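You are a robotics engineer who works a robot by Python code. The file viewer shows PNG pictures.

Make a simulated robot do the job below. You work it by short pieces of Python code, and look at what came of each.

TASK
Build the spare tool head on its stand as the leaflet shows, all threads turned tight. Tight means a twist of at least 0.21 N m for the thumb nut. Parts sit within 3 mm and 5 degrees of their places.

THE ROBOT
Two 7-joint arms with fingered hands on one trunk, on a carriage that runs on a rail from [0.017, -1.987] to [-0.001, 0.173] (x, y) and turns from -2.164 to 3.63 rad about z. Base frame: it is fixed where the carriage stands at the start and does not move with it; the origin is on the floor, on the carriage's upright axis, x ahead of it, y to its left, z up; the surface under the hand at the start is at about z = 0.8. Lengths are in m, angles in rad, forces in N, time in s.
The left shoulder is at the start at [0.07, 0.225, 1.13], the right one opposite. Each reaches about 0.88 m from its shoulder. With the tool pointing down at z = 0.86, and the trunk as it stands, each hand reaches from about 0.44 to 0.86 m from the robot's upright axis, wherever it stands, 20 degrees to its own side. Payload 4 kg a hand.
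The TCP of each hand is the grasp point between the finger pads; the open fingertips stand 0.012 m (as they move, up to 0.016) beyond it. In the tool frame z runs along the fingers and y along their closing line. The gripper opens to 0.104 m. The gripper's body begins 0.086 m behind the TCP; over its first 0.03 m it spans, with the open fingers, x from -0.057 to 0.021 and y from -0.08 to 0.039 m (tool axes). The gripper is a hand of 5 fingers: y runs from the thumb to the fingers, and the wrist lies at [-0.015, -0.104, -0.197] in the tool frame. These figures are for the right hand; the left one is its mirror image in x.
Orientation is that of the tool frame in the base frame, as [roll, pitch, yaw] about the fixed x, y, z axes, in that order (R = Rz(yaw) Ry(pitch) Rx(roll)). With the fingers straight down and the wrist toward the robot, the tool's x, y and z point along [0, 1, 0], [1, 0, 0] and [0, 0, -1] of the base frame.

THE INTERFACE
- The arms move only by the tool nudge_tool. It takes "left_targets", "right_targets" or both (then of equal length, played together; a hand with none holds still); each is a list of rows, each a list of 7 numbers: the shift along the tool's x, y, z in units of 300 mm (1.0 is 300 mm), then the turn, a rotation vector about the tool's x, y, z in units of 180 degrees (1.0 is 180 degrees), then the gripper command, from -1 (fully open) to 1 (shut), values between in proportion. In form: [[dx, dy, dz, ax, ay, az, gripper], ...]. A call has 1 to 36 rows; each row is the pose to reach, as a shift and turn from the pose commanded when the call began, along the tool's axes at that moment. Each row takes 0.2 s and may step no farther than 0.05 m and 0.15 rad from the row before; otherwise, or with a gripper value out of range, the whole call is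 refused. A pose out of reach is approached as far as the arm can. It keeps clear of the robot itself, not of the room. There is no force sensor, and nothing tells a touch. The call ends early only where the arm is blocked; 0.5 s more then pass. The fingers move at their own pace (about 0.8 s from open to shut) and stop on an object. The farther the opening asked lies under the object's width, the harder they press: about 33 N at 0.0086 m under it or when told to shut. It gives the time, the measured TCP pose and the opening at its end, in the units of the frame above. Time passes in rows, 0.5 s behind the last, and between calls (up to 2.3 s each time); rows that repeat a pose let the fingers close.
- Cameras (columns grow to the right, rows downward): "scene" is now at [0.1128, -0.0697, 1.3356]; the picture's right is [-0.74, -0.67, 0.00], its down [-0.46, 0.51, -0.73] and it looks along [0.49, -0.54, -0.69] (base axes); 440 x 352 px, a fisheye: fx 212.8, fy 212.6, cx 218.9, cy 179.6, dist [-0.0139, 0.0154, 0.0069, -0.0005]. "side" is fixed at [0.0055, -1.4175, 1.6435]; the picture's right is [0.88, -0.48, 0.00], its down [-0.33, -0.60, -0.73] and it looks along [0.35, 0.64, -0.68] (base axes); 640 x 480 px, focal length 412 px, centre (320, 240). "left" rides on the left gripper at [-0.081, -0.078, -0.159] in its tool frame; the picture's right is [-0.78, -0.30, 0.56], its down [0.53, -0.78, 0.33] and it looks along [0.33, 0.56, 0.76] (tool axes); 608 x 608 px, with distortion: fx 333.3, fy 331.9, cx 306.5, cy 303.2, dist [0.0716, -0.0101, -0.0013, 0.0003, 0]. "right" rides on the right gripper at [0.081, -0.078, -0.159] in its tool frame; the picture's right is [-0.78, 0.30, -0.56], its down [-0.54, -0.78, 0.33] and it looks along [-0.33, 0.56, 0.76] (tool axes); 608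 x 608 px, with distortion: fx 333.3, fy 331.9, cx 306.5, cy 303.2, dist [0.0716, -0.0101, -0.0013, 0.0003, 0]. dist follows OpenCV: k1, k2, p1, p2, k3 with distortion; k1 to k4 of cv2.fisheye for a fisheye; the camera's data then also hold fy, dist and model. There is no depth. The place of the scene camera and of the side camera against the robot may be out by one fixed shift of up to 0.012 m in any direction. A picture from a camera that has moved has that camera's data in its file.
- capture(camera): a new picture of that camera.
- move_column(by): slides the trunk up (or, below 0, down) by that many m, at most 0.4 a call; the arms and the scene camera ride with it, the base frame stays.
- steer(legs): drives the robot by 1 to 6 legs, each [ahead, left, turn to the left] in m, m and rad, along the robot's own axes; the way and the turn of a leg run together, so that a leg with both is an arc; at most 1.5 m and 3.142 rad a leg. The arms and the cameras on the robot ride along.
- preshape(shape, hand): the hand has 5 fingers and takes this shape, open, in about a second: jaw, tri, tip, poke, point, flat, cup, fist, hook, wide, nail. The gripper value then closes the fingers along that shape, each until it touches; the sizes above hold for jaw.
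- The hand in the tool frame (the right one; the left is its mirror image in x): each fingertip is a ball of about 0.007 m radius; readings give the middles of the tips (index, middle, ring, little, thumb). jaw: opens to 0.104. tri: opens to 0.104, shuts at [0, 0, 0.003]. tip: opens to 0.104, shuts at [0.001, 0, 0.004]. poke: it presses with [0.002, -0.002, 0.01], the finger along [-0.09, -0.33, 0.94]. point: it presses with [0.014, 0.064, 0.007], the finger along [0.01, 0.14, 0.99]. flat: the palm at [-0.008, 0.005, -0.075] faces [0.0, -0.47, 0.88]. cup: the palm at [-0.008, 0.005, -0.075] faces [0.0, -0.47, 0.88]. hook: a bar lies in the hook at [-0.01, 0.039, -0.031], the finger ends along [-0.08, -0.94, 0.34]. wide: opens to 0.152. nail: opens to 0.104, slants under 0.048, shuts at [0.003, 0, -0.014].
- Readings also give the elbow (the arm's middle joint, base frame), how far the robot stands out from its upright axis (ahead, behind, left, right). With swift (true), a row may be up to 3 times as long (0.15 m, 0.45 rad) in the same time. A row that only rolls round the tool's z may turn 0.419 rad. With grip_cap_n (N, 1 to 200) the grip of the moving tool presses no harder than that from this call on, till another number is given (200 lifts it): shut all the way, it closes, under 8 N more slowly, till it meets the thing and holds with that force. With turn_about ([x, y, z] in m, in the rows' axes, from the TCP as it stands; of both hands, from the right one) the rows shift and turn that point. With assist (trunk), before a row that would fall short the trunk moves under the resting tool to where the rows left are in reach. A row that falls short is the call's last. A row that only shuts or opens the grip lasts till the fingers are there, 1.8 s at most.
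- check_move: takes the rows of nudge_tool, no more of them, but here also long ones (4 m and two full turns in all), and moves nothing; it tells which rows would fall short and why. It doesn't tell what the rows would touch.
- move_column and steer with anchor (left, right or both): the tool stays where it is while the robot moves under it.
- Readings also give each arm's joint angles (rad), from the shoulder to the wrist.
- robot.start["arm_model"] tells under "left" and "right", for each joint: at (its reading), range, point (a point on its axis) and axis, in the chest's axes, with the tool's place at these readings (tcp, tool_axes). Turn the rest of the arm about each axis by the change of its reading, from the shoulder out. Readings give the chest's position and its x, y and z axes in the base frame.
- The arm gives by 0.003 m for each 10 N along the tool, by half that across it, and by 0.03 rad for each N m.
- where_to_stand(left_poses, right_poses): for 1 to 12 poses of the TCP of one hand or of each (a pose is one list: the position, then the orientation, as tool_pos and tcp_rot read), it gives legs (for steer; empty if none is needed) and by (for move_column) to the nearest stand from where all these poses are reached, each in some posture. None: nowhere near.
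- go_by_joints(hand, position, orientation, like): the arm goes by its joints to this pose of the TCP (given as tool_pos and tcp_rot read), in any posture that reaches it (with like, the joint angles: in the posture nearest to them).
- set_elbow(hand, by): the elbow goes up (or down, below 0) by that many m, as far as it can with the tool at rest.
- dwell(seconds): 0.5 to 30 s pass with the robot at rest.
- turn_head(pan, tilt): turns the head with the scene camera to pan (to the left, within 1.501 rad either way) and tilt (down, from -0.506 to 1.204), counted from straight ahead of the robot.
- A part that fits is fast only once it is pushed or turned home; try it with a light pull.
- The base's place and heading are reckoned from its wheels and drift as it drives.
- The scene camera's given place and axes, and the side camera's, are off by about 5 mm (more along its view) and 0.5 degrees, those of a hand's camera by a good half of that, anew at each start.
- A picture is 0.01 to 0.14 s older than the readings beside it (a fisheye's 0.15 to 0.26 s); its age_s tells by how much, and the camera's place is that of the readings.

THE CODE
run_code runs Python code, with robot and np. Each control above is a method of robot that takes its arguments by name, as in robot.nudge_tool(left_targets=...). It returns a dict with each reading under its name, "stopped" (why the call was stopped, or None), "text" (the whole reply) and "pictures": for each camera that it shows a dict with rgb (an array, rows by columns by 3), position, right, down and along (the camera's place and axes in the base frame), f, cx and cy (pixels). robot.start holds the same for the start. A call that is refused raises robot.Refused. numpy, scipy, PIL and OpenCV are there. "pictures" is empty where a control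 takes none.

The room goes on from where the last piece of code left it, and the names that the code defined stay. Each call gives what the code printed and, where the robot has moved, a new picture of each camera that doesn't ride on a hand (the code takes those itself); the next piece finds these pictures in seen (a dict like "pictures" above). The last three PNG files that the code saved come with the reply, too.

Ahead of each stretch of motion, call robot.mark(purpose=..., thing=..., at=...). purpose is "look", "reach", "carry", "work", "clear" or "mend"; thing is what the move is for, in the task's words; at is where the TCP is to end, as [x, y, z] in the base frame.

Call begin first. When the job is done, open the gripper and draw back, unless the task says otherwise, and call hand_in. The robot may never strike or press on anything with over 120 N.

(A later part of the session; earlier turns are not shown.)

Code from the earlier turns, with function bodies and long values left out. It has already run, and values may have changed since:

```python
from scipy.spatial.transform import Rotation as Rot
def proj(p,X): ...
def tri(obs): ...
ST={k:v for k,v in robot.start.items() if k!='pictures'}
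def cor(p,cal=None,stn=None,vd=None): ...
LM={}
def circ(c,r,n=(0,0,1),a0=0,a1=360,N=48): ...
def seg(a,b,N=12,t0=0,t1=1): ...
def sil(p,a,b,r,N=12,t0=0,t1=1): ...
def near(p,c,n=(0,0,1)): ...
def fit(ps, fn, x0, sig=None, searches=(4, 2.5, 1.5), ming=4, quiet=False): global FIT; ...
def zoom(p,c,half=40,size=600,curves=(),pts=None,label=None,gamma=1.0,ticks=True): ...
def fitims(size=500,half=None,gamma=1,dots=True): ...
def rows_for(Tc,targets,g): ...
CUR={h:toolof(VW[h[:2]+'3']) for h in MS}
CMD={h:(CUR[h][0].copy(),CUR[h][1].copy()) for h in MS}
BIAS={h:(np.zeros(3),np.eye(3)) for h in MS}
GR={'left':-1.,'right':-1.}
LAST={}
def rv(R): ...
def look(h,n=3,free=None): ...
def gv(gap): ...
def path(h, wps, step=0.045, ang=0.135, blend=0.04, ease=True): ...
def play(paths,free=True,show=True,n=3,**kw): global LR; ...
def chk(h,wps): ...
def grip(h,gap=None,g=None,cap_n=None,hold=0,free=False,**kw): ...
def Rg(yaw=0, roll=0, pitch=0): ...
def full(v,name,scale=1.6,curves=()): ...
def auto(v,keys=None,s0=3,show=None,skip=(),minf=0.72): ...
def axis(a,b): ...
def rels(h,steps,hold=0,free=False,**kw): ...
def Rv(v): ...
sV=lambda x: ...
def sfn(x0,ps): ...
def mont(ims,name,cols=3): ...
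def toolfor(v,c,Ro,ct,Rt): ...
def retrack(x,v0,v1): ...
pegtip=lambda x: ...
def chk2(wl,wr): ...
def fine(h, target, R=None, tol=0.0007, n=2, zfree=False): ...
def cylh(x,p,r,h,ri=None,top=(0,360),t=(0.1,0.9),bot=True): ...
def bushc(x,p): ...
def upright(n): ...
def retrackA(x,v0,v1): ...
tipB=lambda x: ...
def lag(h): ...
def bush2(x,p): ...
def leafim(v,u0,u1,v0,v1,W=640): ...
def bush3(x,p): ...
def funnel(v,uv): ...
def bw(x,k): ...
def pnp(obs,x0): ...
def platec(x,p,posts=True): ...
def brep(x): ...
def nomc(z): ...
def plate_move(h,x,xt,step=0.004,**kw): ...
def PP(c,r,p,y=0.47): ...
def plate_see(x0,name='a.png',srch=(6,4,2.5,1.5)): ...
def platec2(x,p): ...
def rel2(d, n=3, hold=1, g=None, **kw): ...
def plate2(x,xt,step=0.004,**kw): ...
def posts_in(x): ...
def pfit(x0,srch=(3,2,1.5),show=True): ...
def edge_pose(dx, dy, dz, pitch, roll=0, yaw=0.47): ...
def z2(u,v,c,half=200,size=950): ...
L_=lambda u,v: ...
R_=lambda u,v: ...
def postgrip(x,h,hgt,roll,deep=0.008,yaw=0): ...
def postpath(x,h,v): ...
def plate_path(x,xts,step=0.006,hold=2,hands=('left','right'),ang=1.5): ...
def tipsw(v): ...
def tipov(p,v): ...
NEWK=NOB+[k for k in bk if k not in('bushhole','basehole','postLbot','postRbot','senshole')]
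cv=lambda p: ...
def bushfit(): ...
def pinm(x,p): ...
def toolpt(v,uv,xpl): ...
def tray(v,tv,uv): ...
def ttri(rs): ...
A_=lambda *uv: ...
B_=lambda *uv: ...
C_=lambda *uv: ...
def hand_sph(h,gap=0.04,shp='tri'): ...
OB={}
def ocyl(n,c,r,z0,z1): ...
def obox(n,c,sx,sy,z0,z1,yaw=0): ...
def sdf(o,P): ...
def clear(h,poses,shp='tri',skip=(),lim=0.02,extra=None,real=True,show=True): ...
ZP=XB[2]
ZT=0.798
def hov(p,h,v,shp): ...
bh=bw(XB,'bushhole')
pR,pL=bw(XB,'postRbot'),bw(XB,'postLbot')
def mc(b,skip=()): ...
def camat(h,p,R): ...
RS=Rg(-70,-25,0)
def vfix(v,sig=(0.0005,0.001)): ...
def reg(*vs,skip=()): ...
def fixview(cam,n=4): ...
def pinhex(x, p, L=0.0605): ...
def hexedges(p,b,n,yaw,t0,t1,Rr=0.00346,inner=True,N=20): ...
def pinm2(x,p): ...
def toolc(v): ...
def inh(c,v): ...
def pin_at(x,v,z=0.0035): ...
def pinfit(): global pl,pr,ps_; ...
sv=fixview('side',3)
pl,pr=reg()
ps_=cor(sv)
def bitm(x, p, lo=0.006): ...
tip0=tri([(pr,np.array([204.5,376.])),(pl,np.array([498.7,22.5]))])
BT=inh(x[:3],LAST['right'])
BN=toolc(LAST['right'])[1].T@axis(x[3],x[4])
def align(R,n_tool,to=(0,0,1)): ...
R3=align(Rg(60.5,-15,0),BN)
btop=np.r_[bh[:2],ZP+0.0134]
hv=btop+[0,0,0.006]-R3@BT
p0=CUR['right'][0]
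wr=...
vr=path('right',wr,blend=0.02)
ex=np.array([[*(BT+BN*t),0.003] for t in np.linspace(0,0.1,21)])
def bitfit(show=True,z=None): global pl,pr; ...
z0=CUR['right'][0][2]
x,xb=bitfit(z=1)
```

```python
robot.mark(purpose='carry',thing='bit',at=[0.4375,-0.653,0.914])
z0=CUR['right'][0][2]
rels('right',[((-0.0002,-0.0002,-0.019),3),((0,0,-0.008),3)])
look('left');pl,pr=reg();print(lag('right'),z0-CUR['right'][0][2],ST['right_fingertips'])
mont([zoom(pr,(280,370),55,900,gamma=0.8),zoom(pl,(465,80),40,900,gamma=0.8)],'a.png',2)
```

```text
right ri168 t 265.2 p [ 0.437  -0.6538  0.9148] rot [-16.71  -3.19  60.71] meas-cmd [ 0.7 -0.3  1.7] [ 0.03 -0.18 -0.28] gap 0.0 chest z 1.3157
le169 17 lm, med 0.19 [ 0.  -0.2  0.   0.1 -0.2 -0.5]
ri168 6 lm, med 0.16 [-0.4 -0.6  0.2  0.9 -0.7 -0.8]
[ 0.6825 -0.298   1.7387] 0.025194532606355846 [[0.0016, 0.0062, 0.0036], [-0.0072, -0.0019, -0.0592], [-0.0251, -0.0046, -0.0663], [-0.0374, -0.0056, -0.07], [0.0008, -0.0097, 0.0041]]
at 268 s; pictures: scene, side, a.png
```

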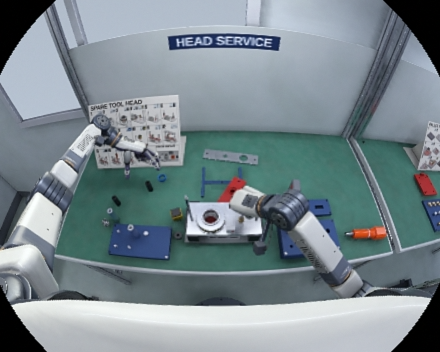

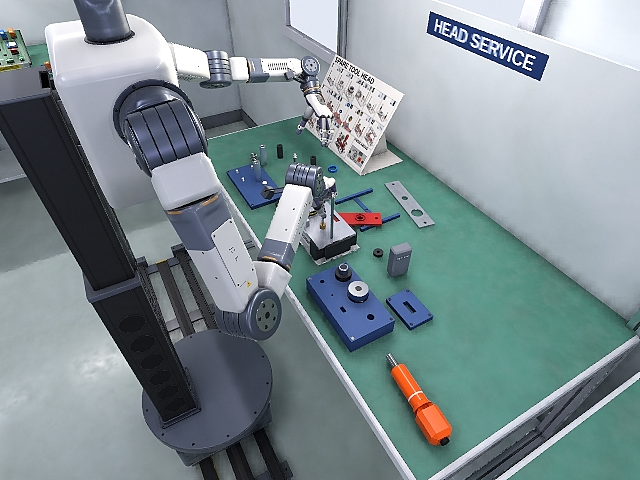

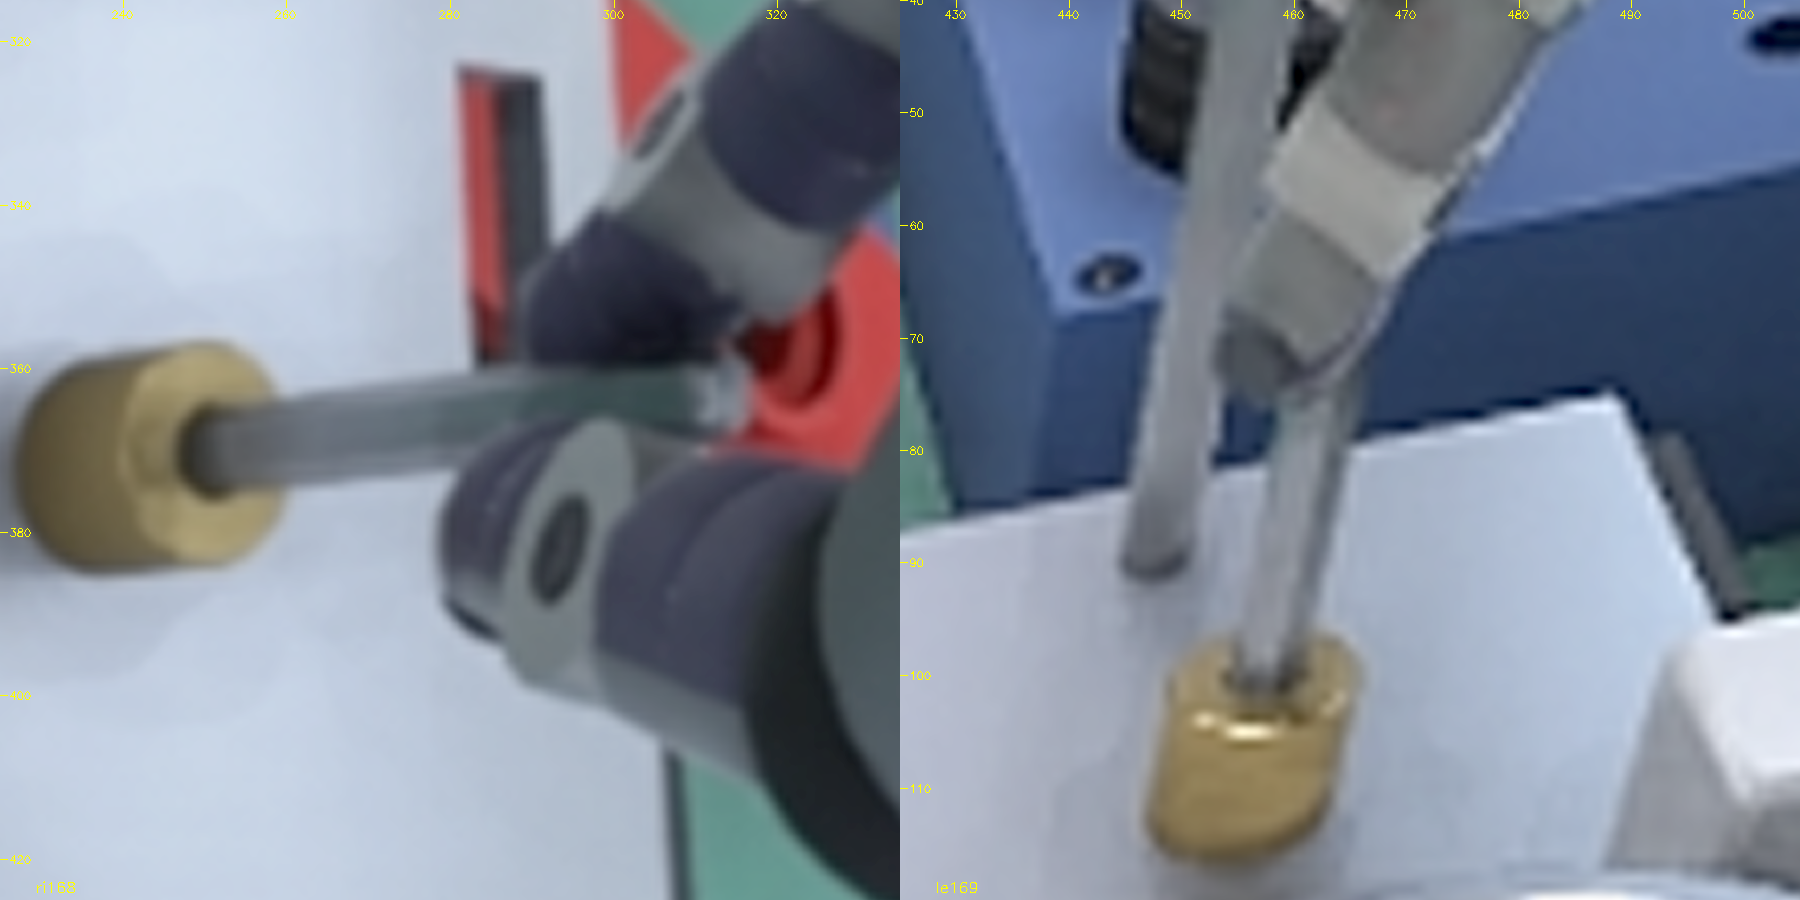

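```python
robot.mark(purpose='clear',thing='bit',at=[float(v) for v in CUR['right'][0]])
grip('right',gap=0.03,free=True,cap_n=25)
look('left');pl,pr=reg()
tp0=tri([(pr,np.array([313.,364.])),(pl,np.array([464.,60.]))]);print(tp0)
def pintopm(x,p):
    n=axis(x[3],x[4]);c=x[:3];a=near(p,c)
    return hexedges(p,c,n,np.degrees(x[5]),-0.045,-0.005,inner=p['cam']=='right')+[circ(c,0.002,n,N=12,a0=a+100,a1=a+260)]
x=fit([pr,pl],pintopm,[*bh[:2],0.9235,0,0,0],[.002,.002,.003,.03,.03,.2],searches=(3,1.5,1),ming=2.5);print((x[2]-ZP)*1000,np.degrees(x[3:]));XPIN=x.copy()
mont(fitims(900,half=50,gamma=0.8),'a.png',2)
# black spacer
def spm(x,p): return cylh(np.r_[x[:3],0,0],p,x[3],x[2]-ZT,ri=x[4],top=(0,360))
vs=[cor(v) for v in['le12','le26','ri127','ri131']]
xs=fit(vs,spm,[*LM['blk1top'],0.0105,0.0046],[.002,.002,.002,.001,.001],searches=(3,2,1.5));mont(fitims(480,gamma=0.6),'b.png',4)
```

```text
right ri170 t 270.2 p [ 0.4375 -0.654   0.9135] rot [-16.7   -3.05  60.77] meas-cmd [ 1.2 -0.5  0.5] [-0.08 -0.1  -0.22] gap 0.0312 chest z 1.3157
 tips [[-0.0001, 0.0218, 0.0041], [-0.0083, -0.0038, -0.0488], [-0.0244, -0.0065, -0.0564], [-0.0365, -0.0077, -0.063], [0.0004, -0.0227, 0.0034]]
le171 17 lm, med 0.21 [ 0.1 -0.3 -0.   0.1 -0.2 -0.7]
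ri170 5 lm, med 0.09 [-0.4 -1.  -0.3  1.1 -0.3  0.3]
(array([ 0.4393, -0.6517,  0.9148]), [[-5.3, -2.5], [-1.8, -2.9]])
fit [ 0.4344 -0.6532  0.925  -0.0028 -0.0085  0.0418] sd [ 0.39  0.14  0.31 12.65  4.88 37.56] inl 114/144 med 0.13
67.17449978859969 [-0.1619 -0.4893  2.3963]
fit [ 0.5918 -0.301   0.849   0.0108  0.0045] sd [0.12 0.08 0.15 0.06 0.14] inl 290/368 med 0.24
at 273 s; pictures: scene, side, a.png, b.png
```

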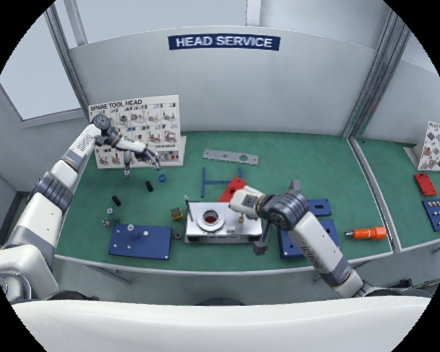

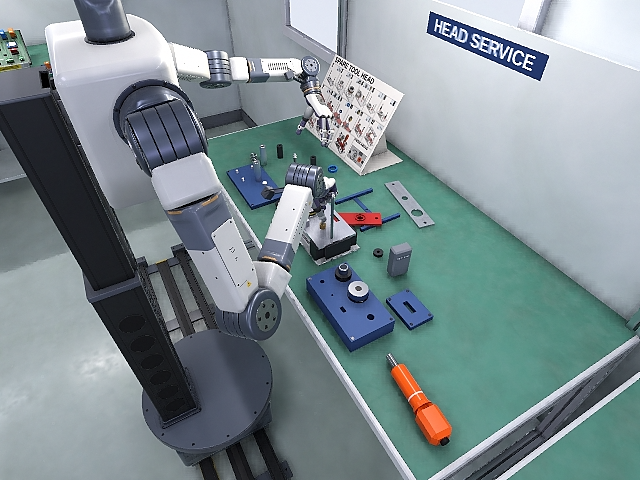

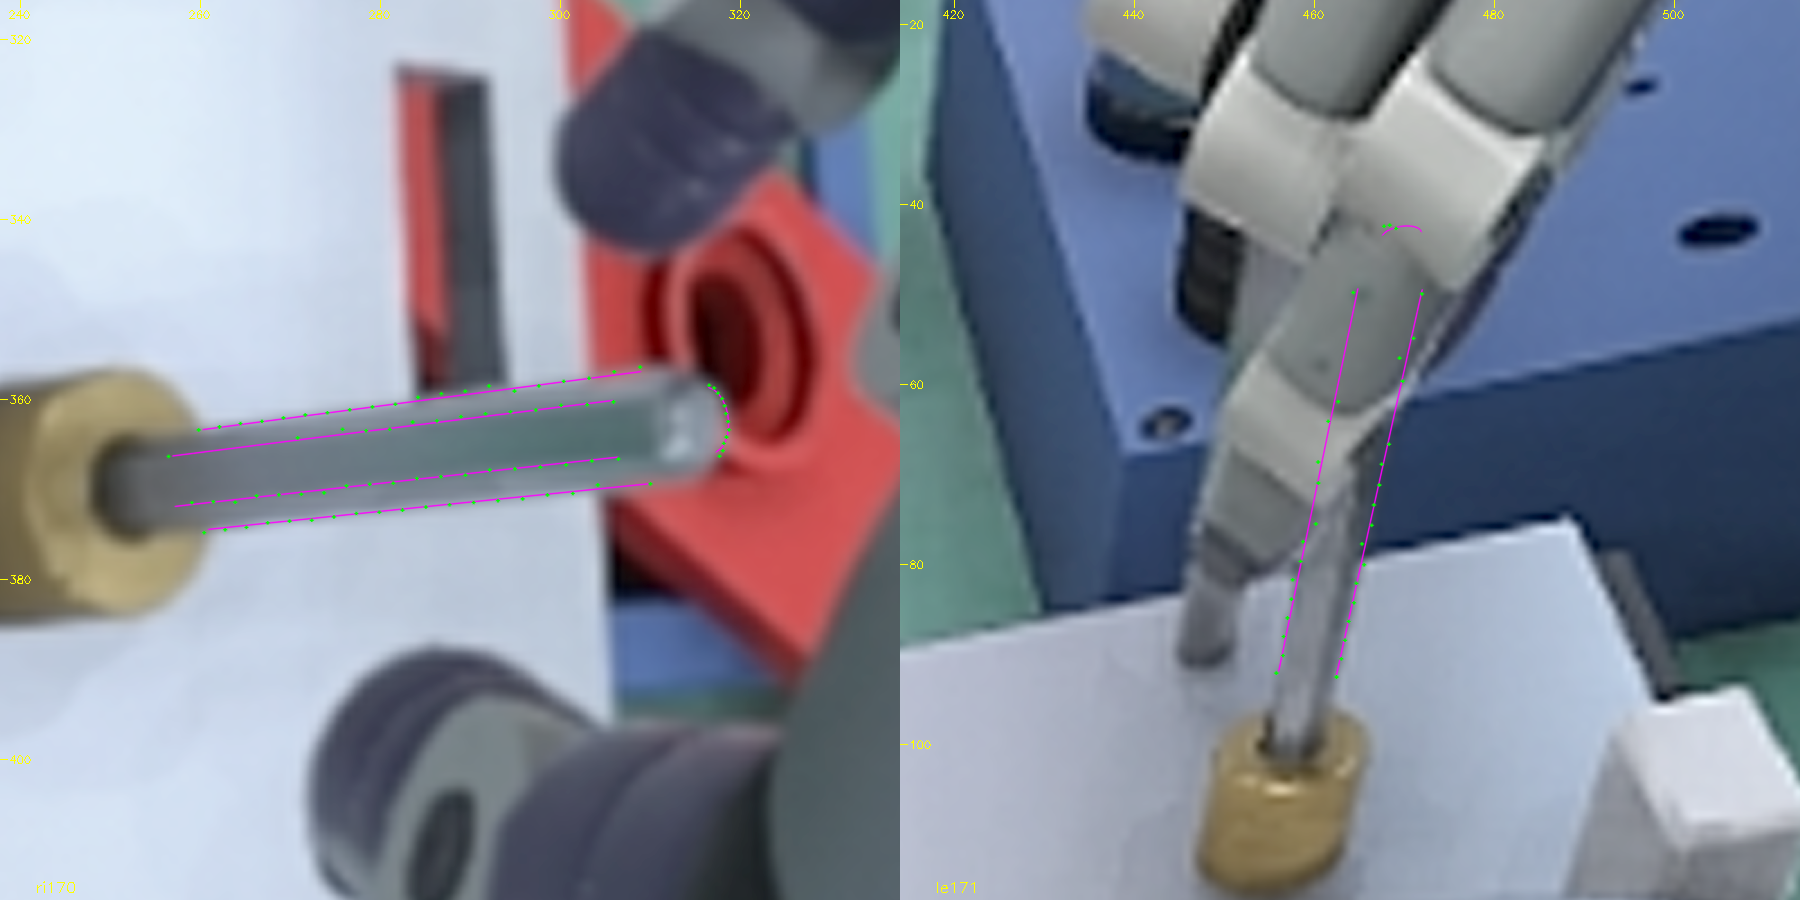

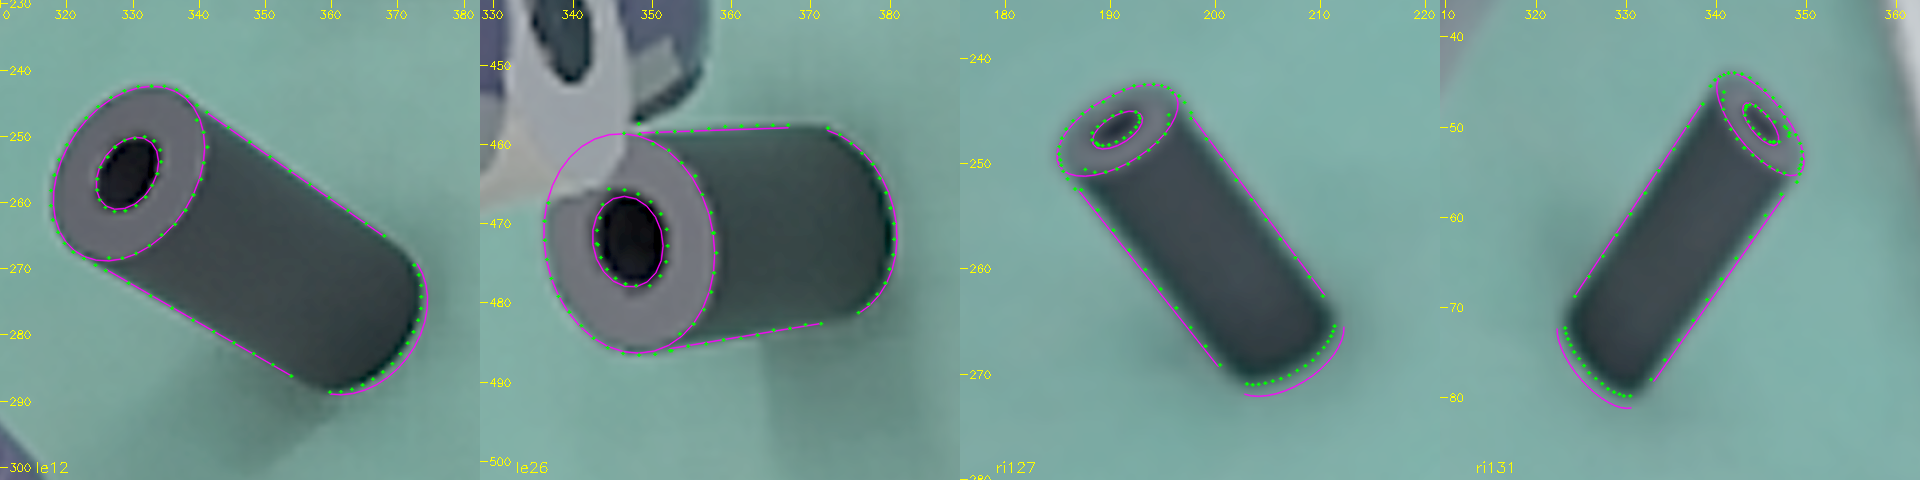

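```python
ZT=0.7995;obox('table',(0.6,-0.6),0.66,2,0.7,ZT);ocyl('pin',bh,0.0036,ZP,ZP+0.0675)
RO=Rg(100,0,20);obsR=np.array([0.58,-0.85,1.0])
q=camat('right',obsR,RO);print(q['position'],[proj(q,t) for t in(pR+[0,0,0.155],pR+[0,0,0.21],pL+[0,0,0.155],pR,pL,LM['redhole'])])
p0,R0_=CUR['right']
wr=[(p0+[0,0,0.03],None,None,0.02),(p0+[0.004,0.004,0.135],None,None),(np.array([0.50,-0.76,1.065]),Rg(80,-5,8),None),(obsR,RO,None)]
def cylgrip(top,R,depth,y=0.0005,z=0.003): return np.asarray(top)-[0,0,depth]-R@[0,y,z]
gS=cylgrip(xs[:3],RS,0.012)
wl=[(gS+[0,0,0.03],RS,gv(0.046),0.02),(gS,RS,gv(0.044),0.012)]
vl=path('left',wl,blend=0.005);vr=path('right',wr,blend=0.03)
clear('right',vr,'tip',real=False,lim=0.03);clear('left',vl,real=False,lim=0.03);chk2([w[:2] for w in vl],[w[:2] for w in vr]);print(len(vl),len(vr))
RS2=Rg(-35,-25,0)
chk('left',[(gS,RS),(gS+[0,0,0.15],RS),(np.array([0.52,-0.55,1.065]),Rg(-45,-25,0)),(pR+[0,0,0.2],RS2),(pR+[0,0,0.04],RS2)]);
```

```text
[ 0.5223 -0.9902  1.123 ] [array([220.0861, 133.4382]), array([256.3319,  68.0293]), array([287.7104, 116.7442]), array([149.0679, 256.3743]), array([229.939 , 202.9398]), array([275.754 , 351.7334])]
right clear: {'pin': (np.float64(11.8), 'thumb', 0), 'postR': (np.float64(14.6), 'thumb', 0)}
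left clear: {'blk1': (np.float64(11.5), 'middle', 6), 'table': (np.float64(25.9), 'middle', 6), 'leaflet': (np.float64(27.9), 'little', 6)}
left hand would fall short: row 4, 5, 6, 7, 8, 9, 10, 11, 12 (row 4: joint 4 at its end (1 is at the shoulder); short by 0.01 m and 0.0 rad; the last pose is in reach with the trunk moved by -0.05 m; with assist the robot looks for a place from which the rows are in reach)
7 12
left hand would fall short: row 1 (row 1: the arm is stretched; short by 0.027 m and 0.0 rad; another posture of the arm reaches the last pose; with assist the robot looks for a place from which the rows are in reach)
at 276 s; pictures: scene, side
```

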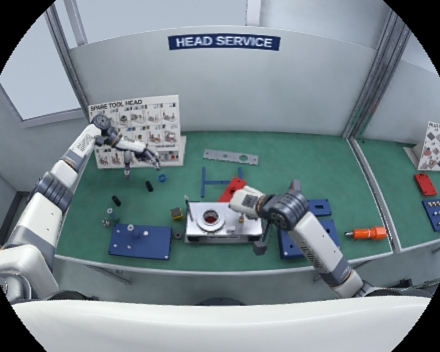

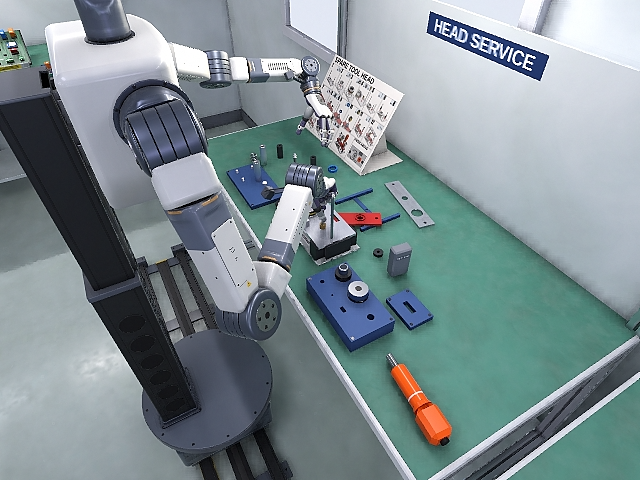

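```python
gS=cylgrip(xs[:3],RS2,0.012)
wl=[(gS+[0,0,0.035],RS2,gv(0.046),0.02),(gS,RS2,gv(0.046),0.012)]
BIAS['left']=(np.array([-0.001,0.002,0.003]),BIAS['left'][1])
vl=path('left',wl,blend=0.005)
clear('left',vl,real=False,lim=0.03)
def okk(P_):
    N=max(len(v) for v in P_.values());a={h+'_targets':[[float(x) for x in r_] for r_ in rows_for(CMD[h],[(q[0],q[1]) for q in v+[v[-1]]*(N-len(v))][:36],GR[h])] for h,v in P_.items()}
    t=robot.check_move(**a)['text'].split('\n')[0];print(t);return t.startswith('every row')
P_={'left':vl,'right':vr}
if okk(P_):
    robot.mark(purpose='reach',thing='black spacer',at=[float(v) for v in gS])
    play(P_,free=True)
    pl,pr=reg()
    x=fit([pl],lambda x,p:cylh(np.r_[x[:3],0,0],p,0.0108,0.0493,ri=0.0045,bot=False,t=(0.1,0.8)),xs[:3],[.002,.002,0],searches=(4,2,1.5));mont(fitims(700,half=60,gamma=0.7),'a.png',1)
    print(inh(x-[0,0,0.012],LAST['left'])*1000,ST['left_fingertips']);full(pr,'b.png')
```

```text
left clear: {'blk1': (np.float64(12.6), 'middle', 6), 'table': (np.float64(25.9), 'middle', 8)}
every row is in reach
left le172 t 281.0 p [ 0.5933 -0.2989  0.8419] rot [-25.13  -0.18 -35.04] meas-cmd [0.2 2.8 5.2] [-0.02 -0.02 -0.01] gap 0.0463 chest z 1.3162
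right ri173 t 281.0 p [ 0.5777 -0.8476  0.9997] rot [  0.37 -20.06 100.11] meas-cmd [-1.1  1.9  0.3] [-0.08  0.25  0.02] gap 0.0311 chest z 1.3162
le172 7 lm, med 0.26 [-0.   0.1  0.7 -1.3 -0.4  0. ]
ri173 10 lm, med 0.31 [ 0.5  0.3  0.1 -1.1  1.4 -0.4]
fit [ 0.5915 -0.3009  0.849 ] sd [0.11 0.09 0.  ] inl 52/76 med 0.30
[-0.9014 -0.3709  5.0445] [[-0.0087, 0.0297, 0.0038], [0.0089, 0.0287, 0.0036], [0.025, -0.0073, -0.0553], [0.0371, -0.0077, -0.0619], [-0.0005, -0.0313, 0.0031]]
at 281 s; pictures: scene, side, a.png, b.png
```

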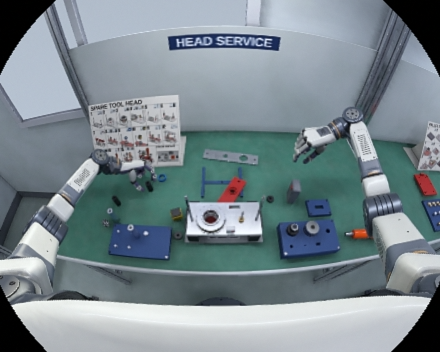

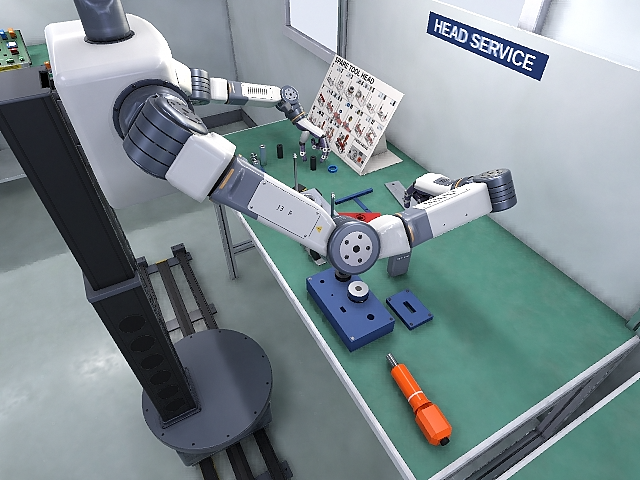

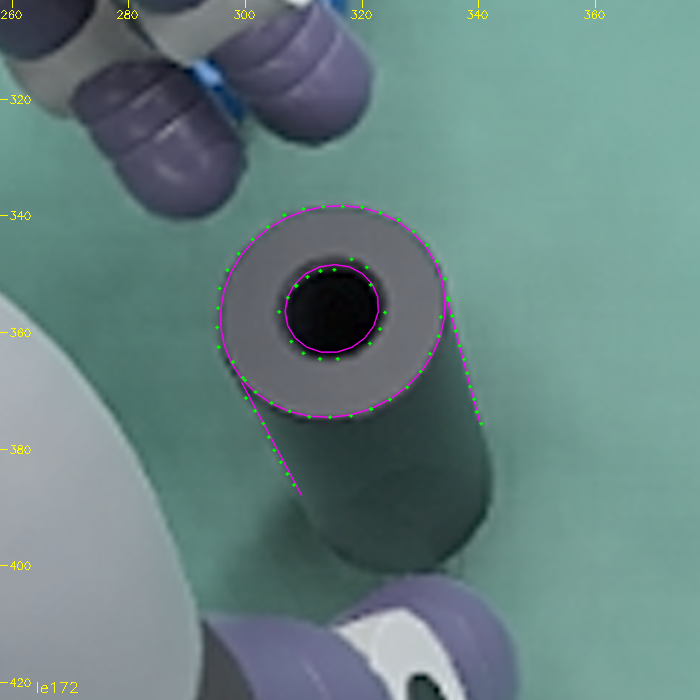

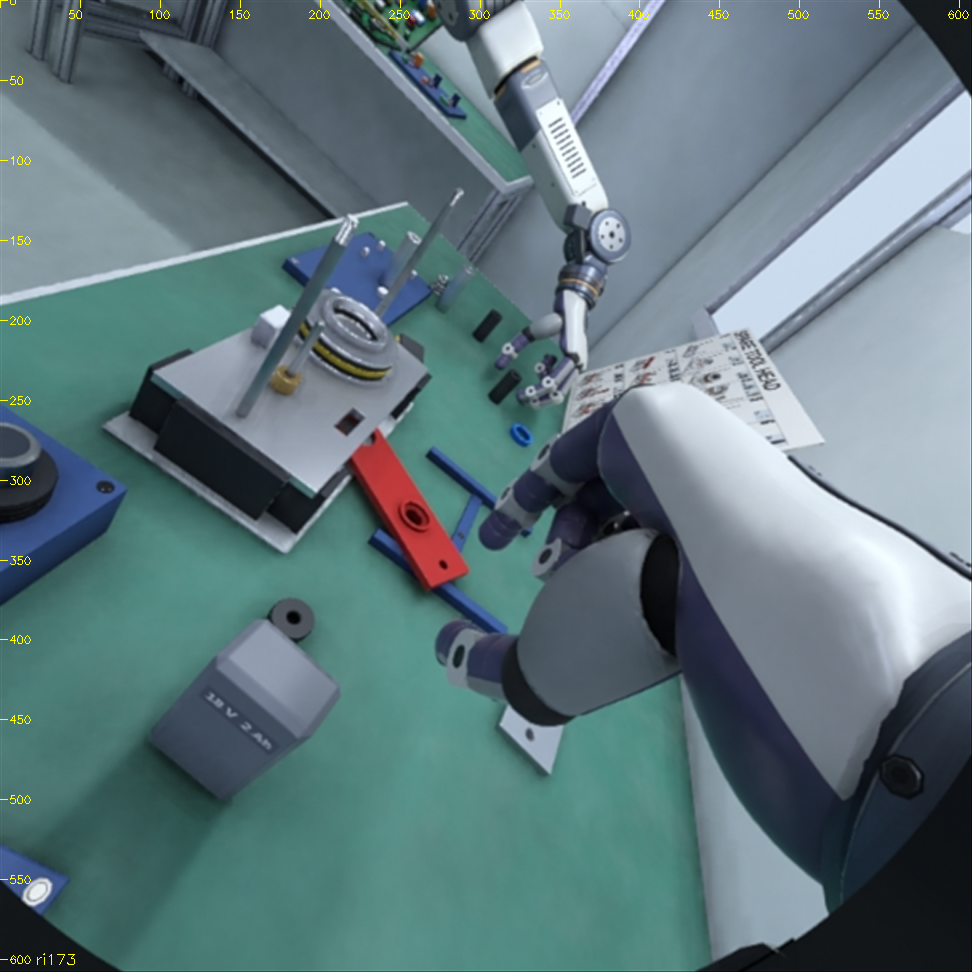

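```python
robot.mark(purpose='reach',thing='black spacer',at=[float(v) for v in CUR['left'][0]])
grip('left',g=1.0,cap_n=10,hold=1)
robot.mark(purpose='carry',thing='black spacer',at=[float(v) for v in CUR['left'][0]+[0,0,0.06]])
rels('left',[((0,0,0.008),1),((0,0,0.05),2)],free=True)
def tube(x,p,r,h,ri,own=False):
    # x: top centre, tilt
    c=x[:3];n=axis(x[3],x[4]);a=near(p,c,n);o=sil(p,c,c-n*h,r,14,0.45,0.95)+[circ(c-n*h,r,n,a0=a-75,a1=a+75,N=16)]
    if (p['position']-c)@n>0.01: o+=[circ(c,ri,n,N=16),circ(c,r,n,a0=a+60,a1=a+300,N=24)]
    return o
look('right');pl,pr=reg()
c0=xs[:3]+CUR['left'][0]-np.array([0.5933,-0.2989,0.8419])
x=fit([pl,pr],lambda x,p:tube(x,p,0.0108,0.0493,0.0047),[*c0,0,0],[.003,.003,.003,.05,.05],searches=(5,3,1.5));mont(fitims(700,gamma=0.7,half=45),'a.png',2)
def sethold(x,h='left'):
    tc,Rc=toolc(LAST[h]);HELD[h]=(Rc.T@(x[:3]-tc),Rc.T@axis(x[3],x[4]));print('in hand',HELD[h][0]*1000,HELD[h][1],'tilt',np.degrees(x[3:5]))
HELD={};sethold(x);print(ST['left_fingertips'])
```

```text
left le174 t 282.9 p [ 0.5933 -0.2988  0.8419] rot [-25.11  -0.16 -35.05] meas-cmd [0.2 2.9 5.1] [ 0.   -0.01 -0.02] gap 0.015 chest z 1.3162
 tips [[-0.0079, 0.0131, 0.0047], [0.0089, 0.0108, 0.0041], [0.0257, -0.0067, -0.056], [0.0371, -0.0077, -0.0619], [-0.0004, -0.0195, 0.003]]
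left le175 t 284.1 p [ 0.591  -0.3005  0.898 ] rot [-25.13  -0.04 -35.07] meas-cmd [-2.1  1.1  3.3] [ 0.06  0.1  -0.03] gap 0.014 chest z 1.3159
le175 6 lm, med 0.27 [-1.1 -0.1  0.2  0.  -2.1 -0.8]
ri176 9 lm, med 0.33 [ 0.6  0.4  0.1 -0.8  1.2 -0.9]
fit [ 0.5876 -0.3003  0.9079 -0.0097  0.0206] sd [0.18 0.15 0.32 6.21 5.81] inl 121/168 med 0.29
in hand [-6.8615 -3.5782 -7.5808] [-0.4133 -0.0184 -0.9104] tilt [-0.5579  1.181 ]
[[-0.0079, 0.0131, 0.0047], [0.0089, 0.0108, 0.0041], [0.0246, -0.0068, -0.0635], [0.0359, -0.008, -0.0701], [0.0003, -0.0172, 0.0032]]
at 284 s; pictures: scene, side, a.png
```

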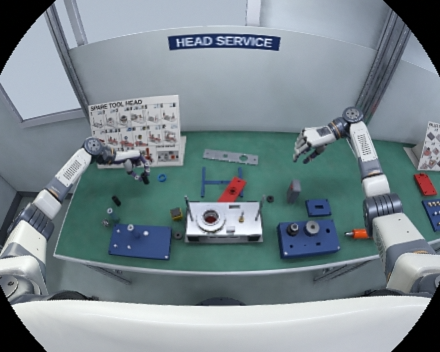

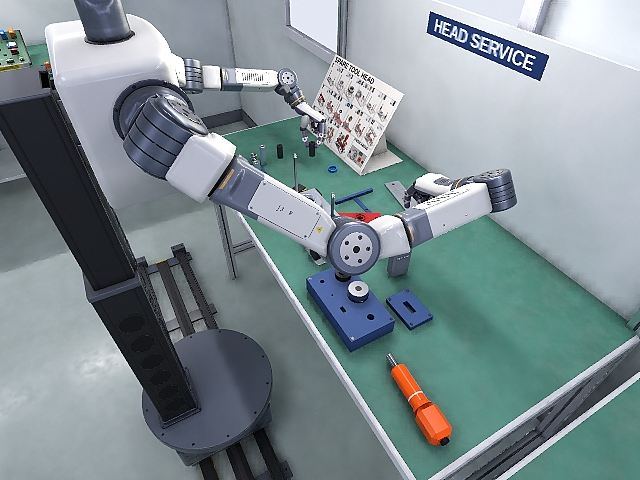

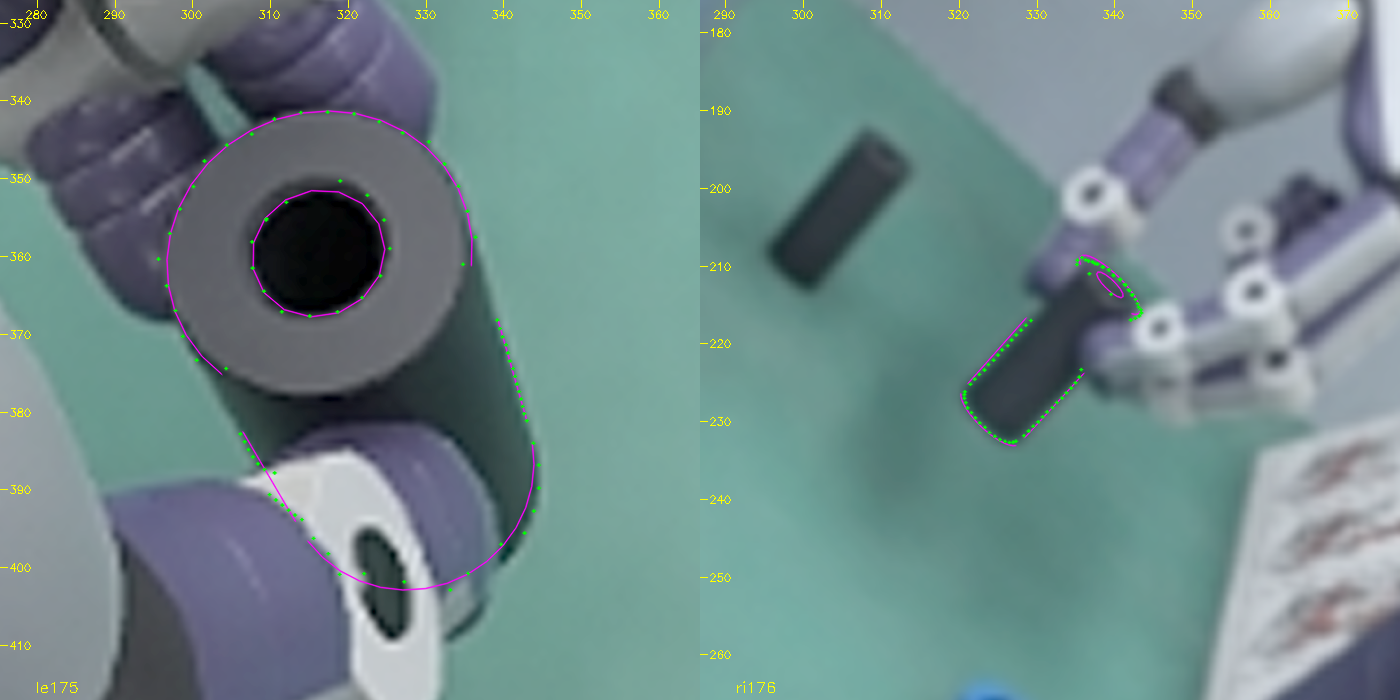

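```python
def heldpose(h,top,R0_):
    c,n=HELD[h];R=align(R0_,n);return np.asarray(top)-R@c,R
def heldsph(h,r,hh): c,n=HELD[h];return np.array([[*(c-n*t),r] for t in np.linspace(r*0.5,hh-r*0.5,8)])
HS=0.0493
tp,R=heldpose('left',pR+[0,0,0.1545+0.005+HS],RS2)
wl=[(np.array([0.575,-0.40,1.0]),None,None),(np.array([0.50,-0.62,1.075]),R,None),(tp+[0,0,0.012],R,None,0.03),(tp,R,None,0.006)]
BIAS['left']=(np.array([0.001,0.001,0.003]),BIAS['left'][1])
vl=path('left',wl,blend=0.04);OB.pop('blk1',None);clear('left',vl,real=False,lim=0.035,extra=heldsph('left',0.0108,HS))
def postm(x,p): return sil(p,np.r_[x[:2],ZP],np.r_[x[:2],ZP+0.1545],0.004,40,0.15,0.9)
def spfit(post,r,hh,ri,h='left',srch=(3,2,1.2)):
    global pl,pr
    look('right' if h=='left' else 'left');pl,pr=reg();tc,Rc=toolc(LAST[h]);c,n=HELD[h];n=Rc@n
    x=fit([pl,pr],lambda x,p:tube(x,p,r,hh,ri),[*(tc+Rc@c),n[0]/n[2],n[1]/n[2]],[.002,.002,.002,.02,.02],searches=srch);ims=fitims(640,gamma=0.7,half=50)
    zb=min(0.9,(x[2]-hh-ZP-0.004)/0.1545)
    def pm(y,p):
        t1=zb if p['cam']!=h else min(zb,(x[2]-hh-ZP-0.03)/0.1545)
        return sil(p,np.r_[y[:2],ZP],np.r_[y[:2],ZP+0.1545],0.004,30,max(0.05,t1-0.5),t1) if t1>0.1 else []
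    y=fit([pl,pr],pm,post[:2],[.001,.001],searches=(2,1.2));ims+=fitims(640,gamma=0.7)
    b=x[:3]-axis(x[3],x[4])*hh;e=b-np.r_[y,ZP+0.1545];print('bottom - post top',e*1000,'top xy',(x[:2]-y)*1000,'tilt',np.degrees(x[3:5]),'post-nom',(y-post[:2])*1000);mont(ims,'a.png',2);return x,y,e
if okk({'left':vl}):
    robot.mark(purpose='carry',thing='black spacer',at=[float(v) for v in tp])
    play({'left':vl+[vl[-1]]},free=True)
    x,y,e=spfit(pR,0.0108,HS,0.0047)
```

```text
left clear: {'postR': (np.float64(-0.4), 'held', 14)}
every row is in reach
left le177 t 287.6 p [ 0.4375 -0.7016  1.0579] rot [-24.28   0.88 -34.8 ] meas-cmd [-0.8  1.4  4.1] [ 0.07 -0.13  0.16] gap 0.0116 chest z 1.3154
le177 10 lm, med 0.26 [ 0.2  0.   0.4 -0.2  0.3  0.7]
ri178 11 lm, med 0.42 [ 0.6  0.4  0.3 -1.1  1.2 -0.3]
fit [ 0.4328 -0.7025  1.0662 -0.012   0.0134] sd [0.13 0.14 0.16 5.21 5.89] inl 103/168 med 0.29
fit [ 0.4349 -0.7028] sd [0.16 0.19] inl 90/120 med 0.35
bottom - post top [-1.5448 -0.2681  4.6621] top xy [-2.1382  0.391 ] tilt [-0.6897  0.7661] post-nom [ 0.1237 -0.1745]
at 288 s; pictures: scene, side, a.png
```

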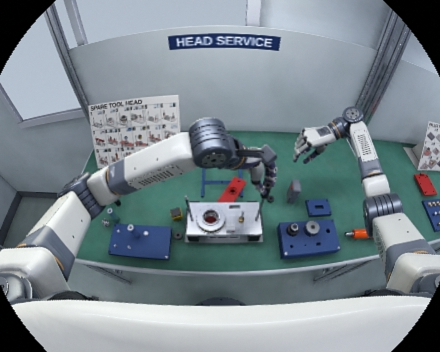

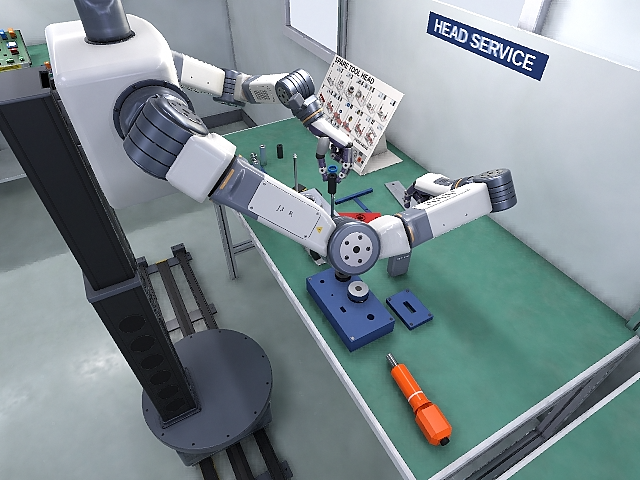

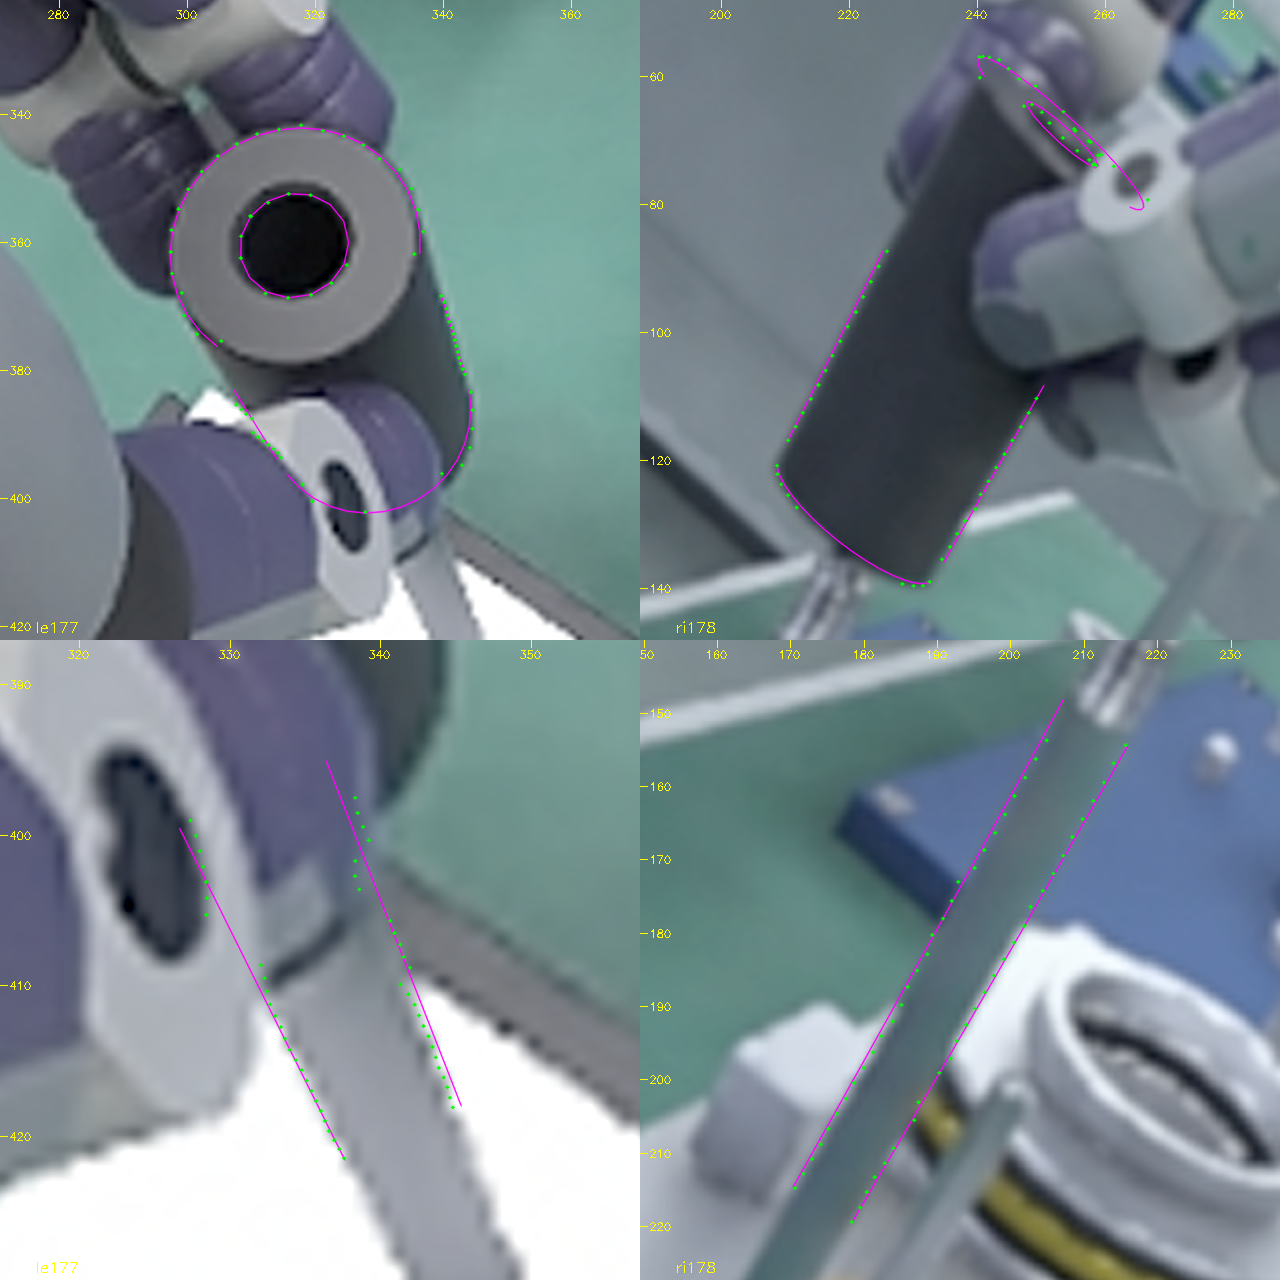

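```python
def corr(h,x,about,d,down=(),n=2,hold=0,**kw):
    # upright the held part (fit x) about the point `about`, shift by d, then further steps [(d,n)]
    Q=align(np.eye(3),axis(x[3],x[4]));w=Rot.from_matrix(Q).as_rotvec();p,R=CMD[h];c=np.asarray(about)-toolc(LAST[h])[0];v=[];g=GR[h]
    for i in range(1,n+1):
        q=Rv(w*i/n);v.append((p+np.asarray(d)*i/n+c-q@c,q@R,g))
    for dd,m in down:
        p,R,_=v[-1];v+=[(p+np.asarray(dd,float)*i/m,R,g) for i in range(1,m+1)]
    return play({h:v+[v[-1]]*hold},free=False,**kw)
robot.mark(purpose='carry',thing='black spacer',at=[float(v) for v in CUR['left'][0]+[0.002,0,-0.012]])
corr('left',x,x[:3]-axis(x[3],x[4])*HS,[-e[0],-e[1],-0.002],[((0,0,-0.011),4)])
x,y,e=spfit(pR,0.0108,HS,0.0047);sethold(x)
```

```text
left le179 t 289.1 p [ 0.4406 -0.7029  1.0434] rot [-24.16   1.82 -34.85] meas-cmd [0.2 0.4 2.7] [-0.06 -0.11  0.1 ] gap 0.0116 chest z 1.3154
le179 10 lm, med 0.25 [ 0.1 -0.1  0.2  0.   0.1  0.2]
ri180 11 lm, med 0.42 [ 0.5  0.4  0.3 -1.1  1.2 -0.3]
fit [ 0.436  -0.7039  1.0523  0.0098 -0.0103] sd [0.13 0.14 0.14 5.12 5.66] inl 126/168 med 0.25
fit [ 0.435  -0.7028] sd [0.16 0.18] inl 101/120 med 0.28
bottom - post top [ 0.423  -0.5598 -9.2917] top xy [ 0.9038 -1.0697] tilt [ 0.5588 -0.5926] post-nom [ 0.2584 -0.1422]
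in hand [-6.6562 -3.7518 -6.7677] [-0.4119 -0.0178 -0.9111] tilt [ 0.5588 -0.5926]
at 289 s; pictures: scene, side, a.png
```

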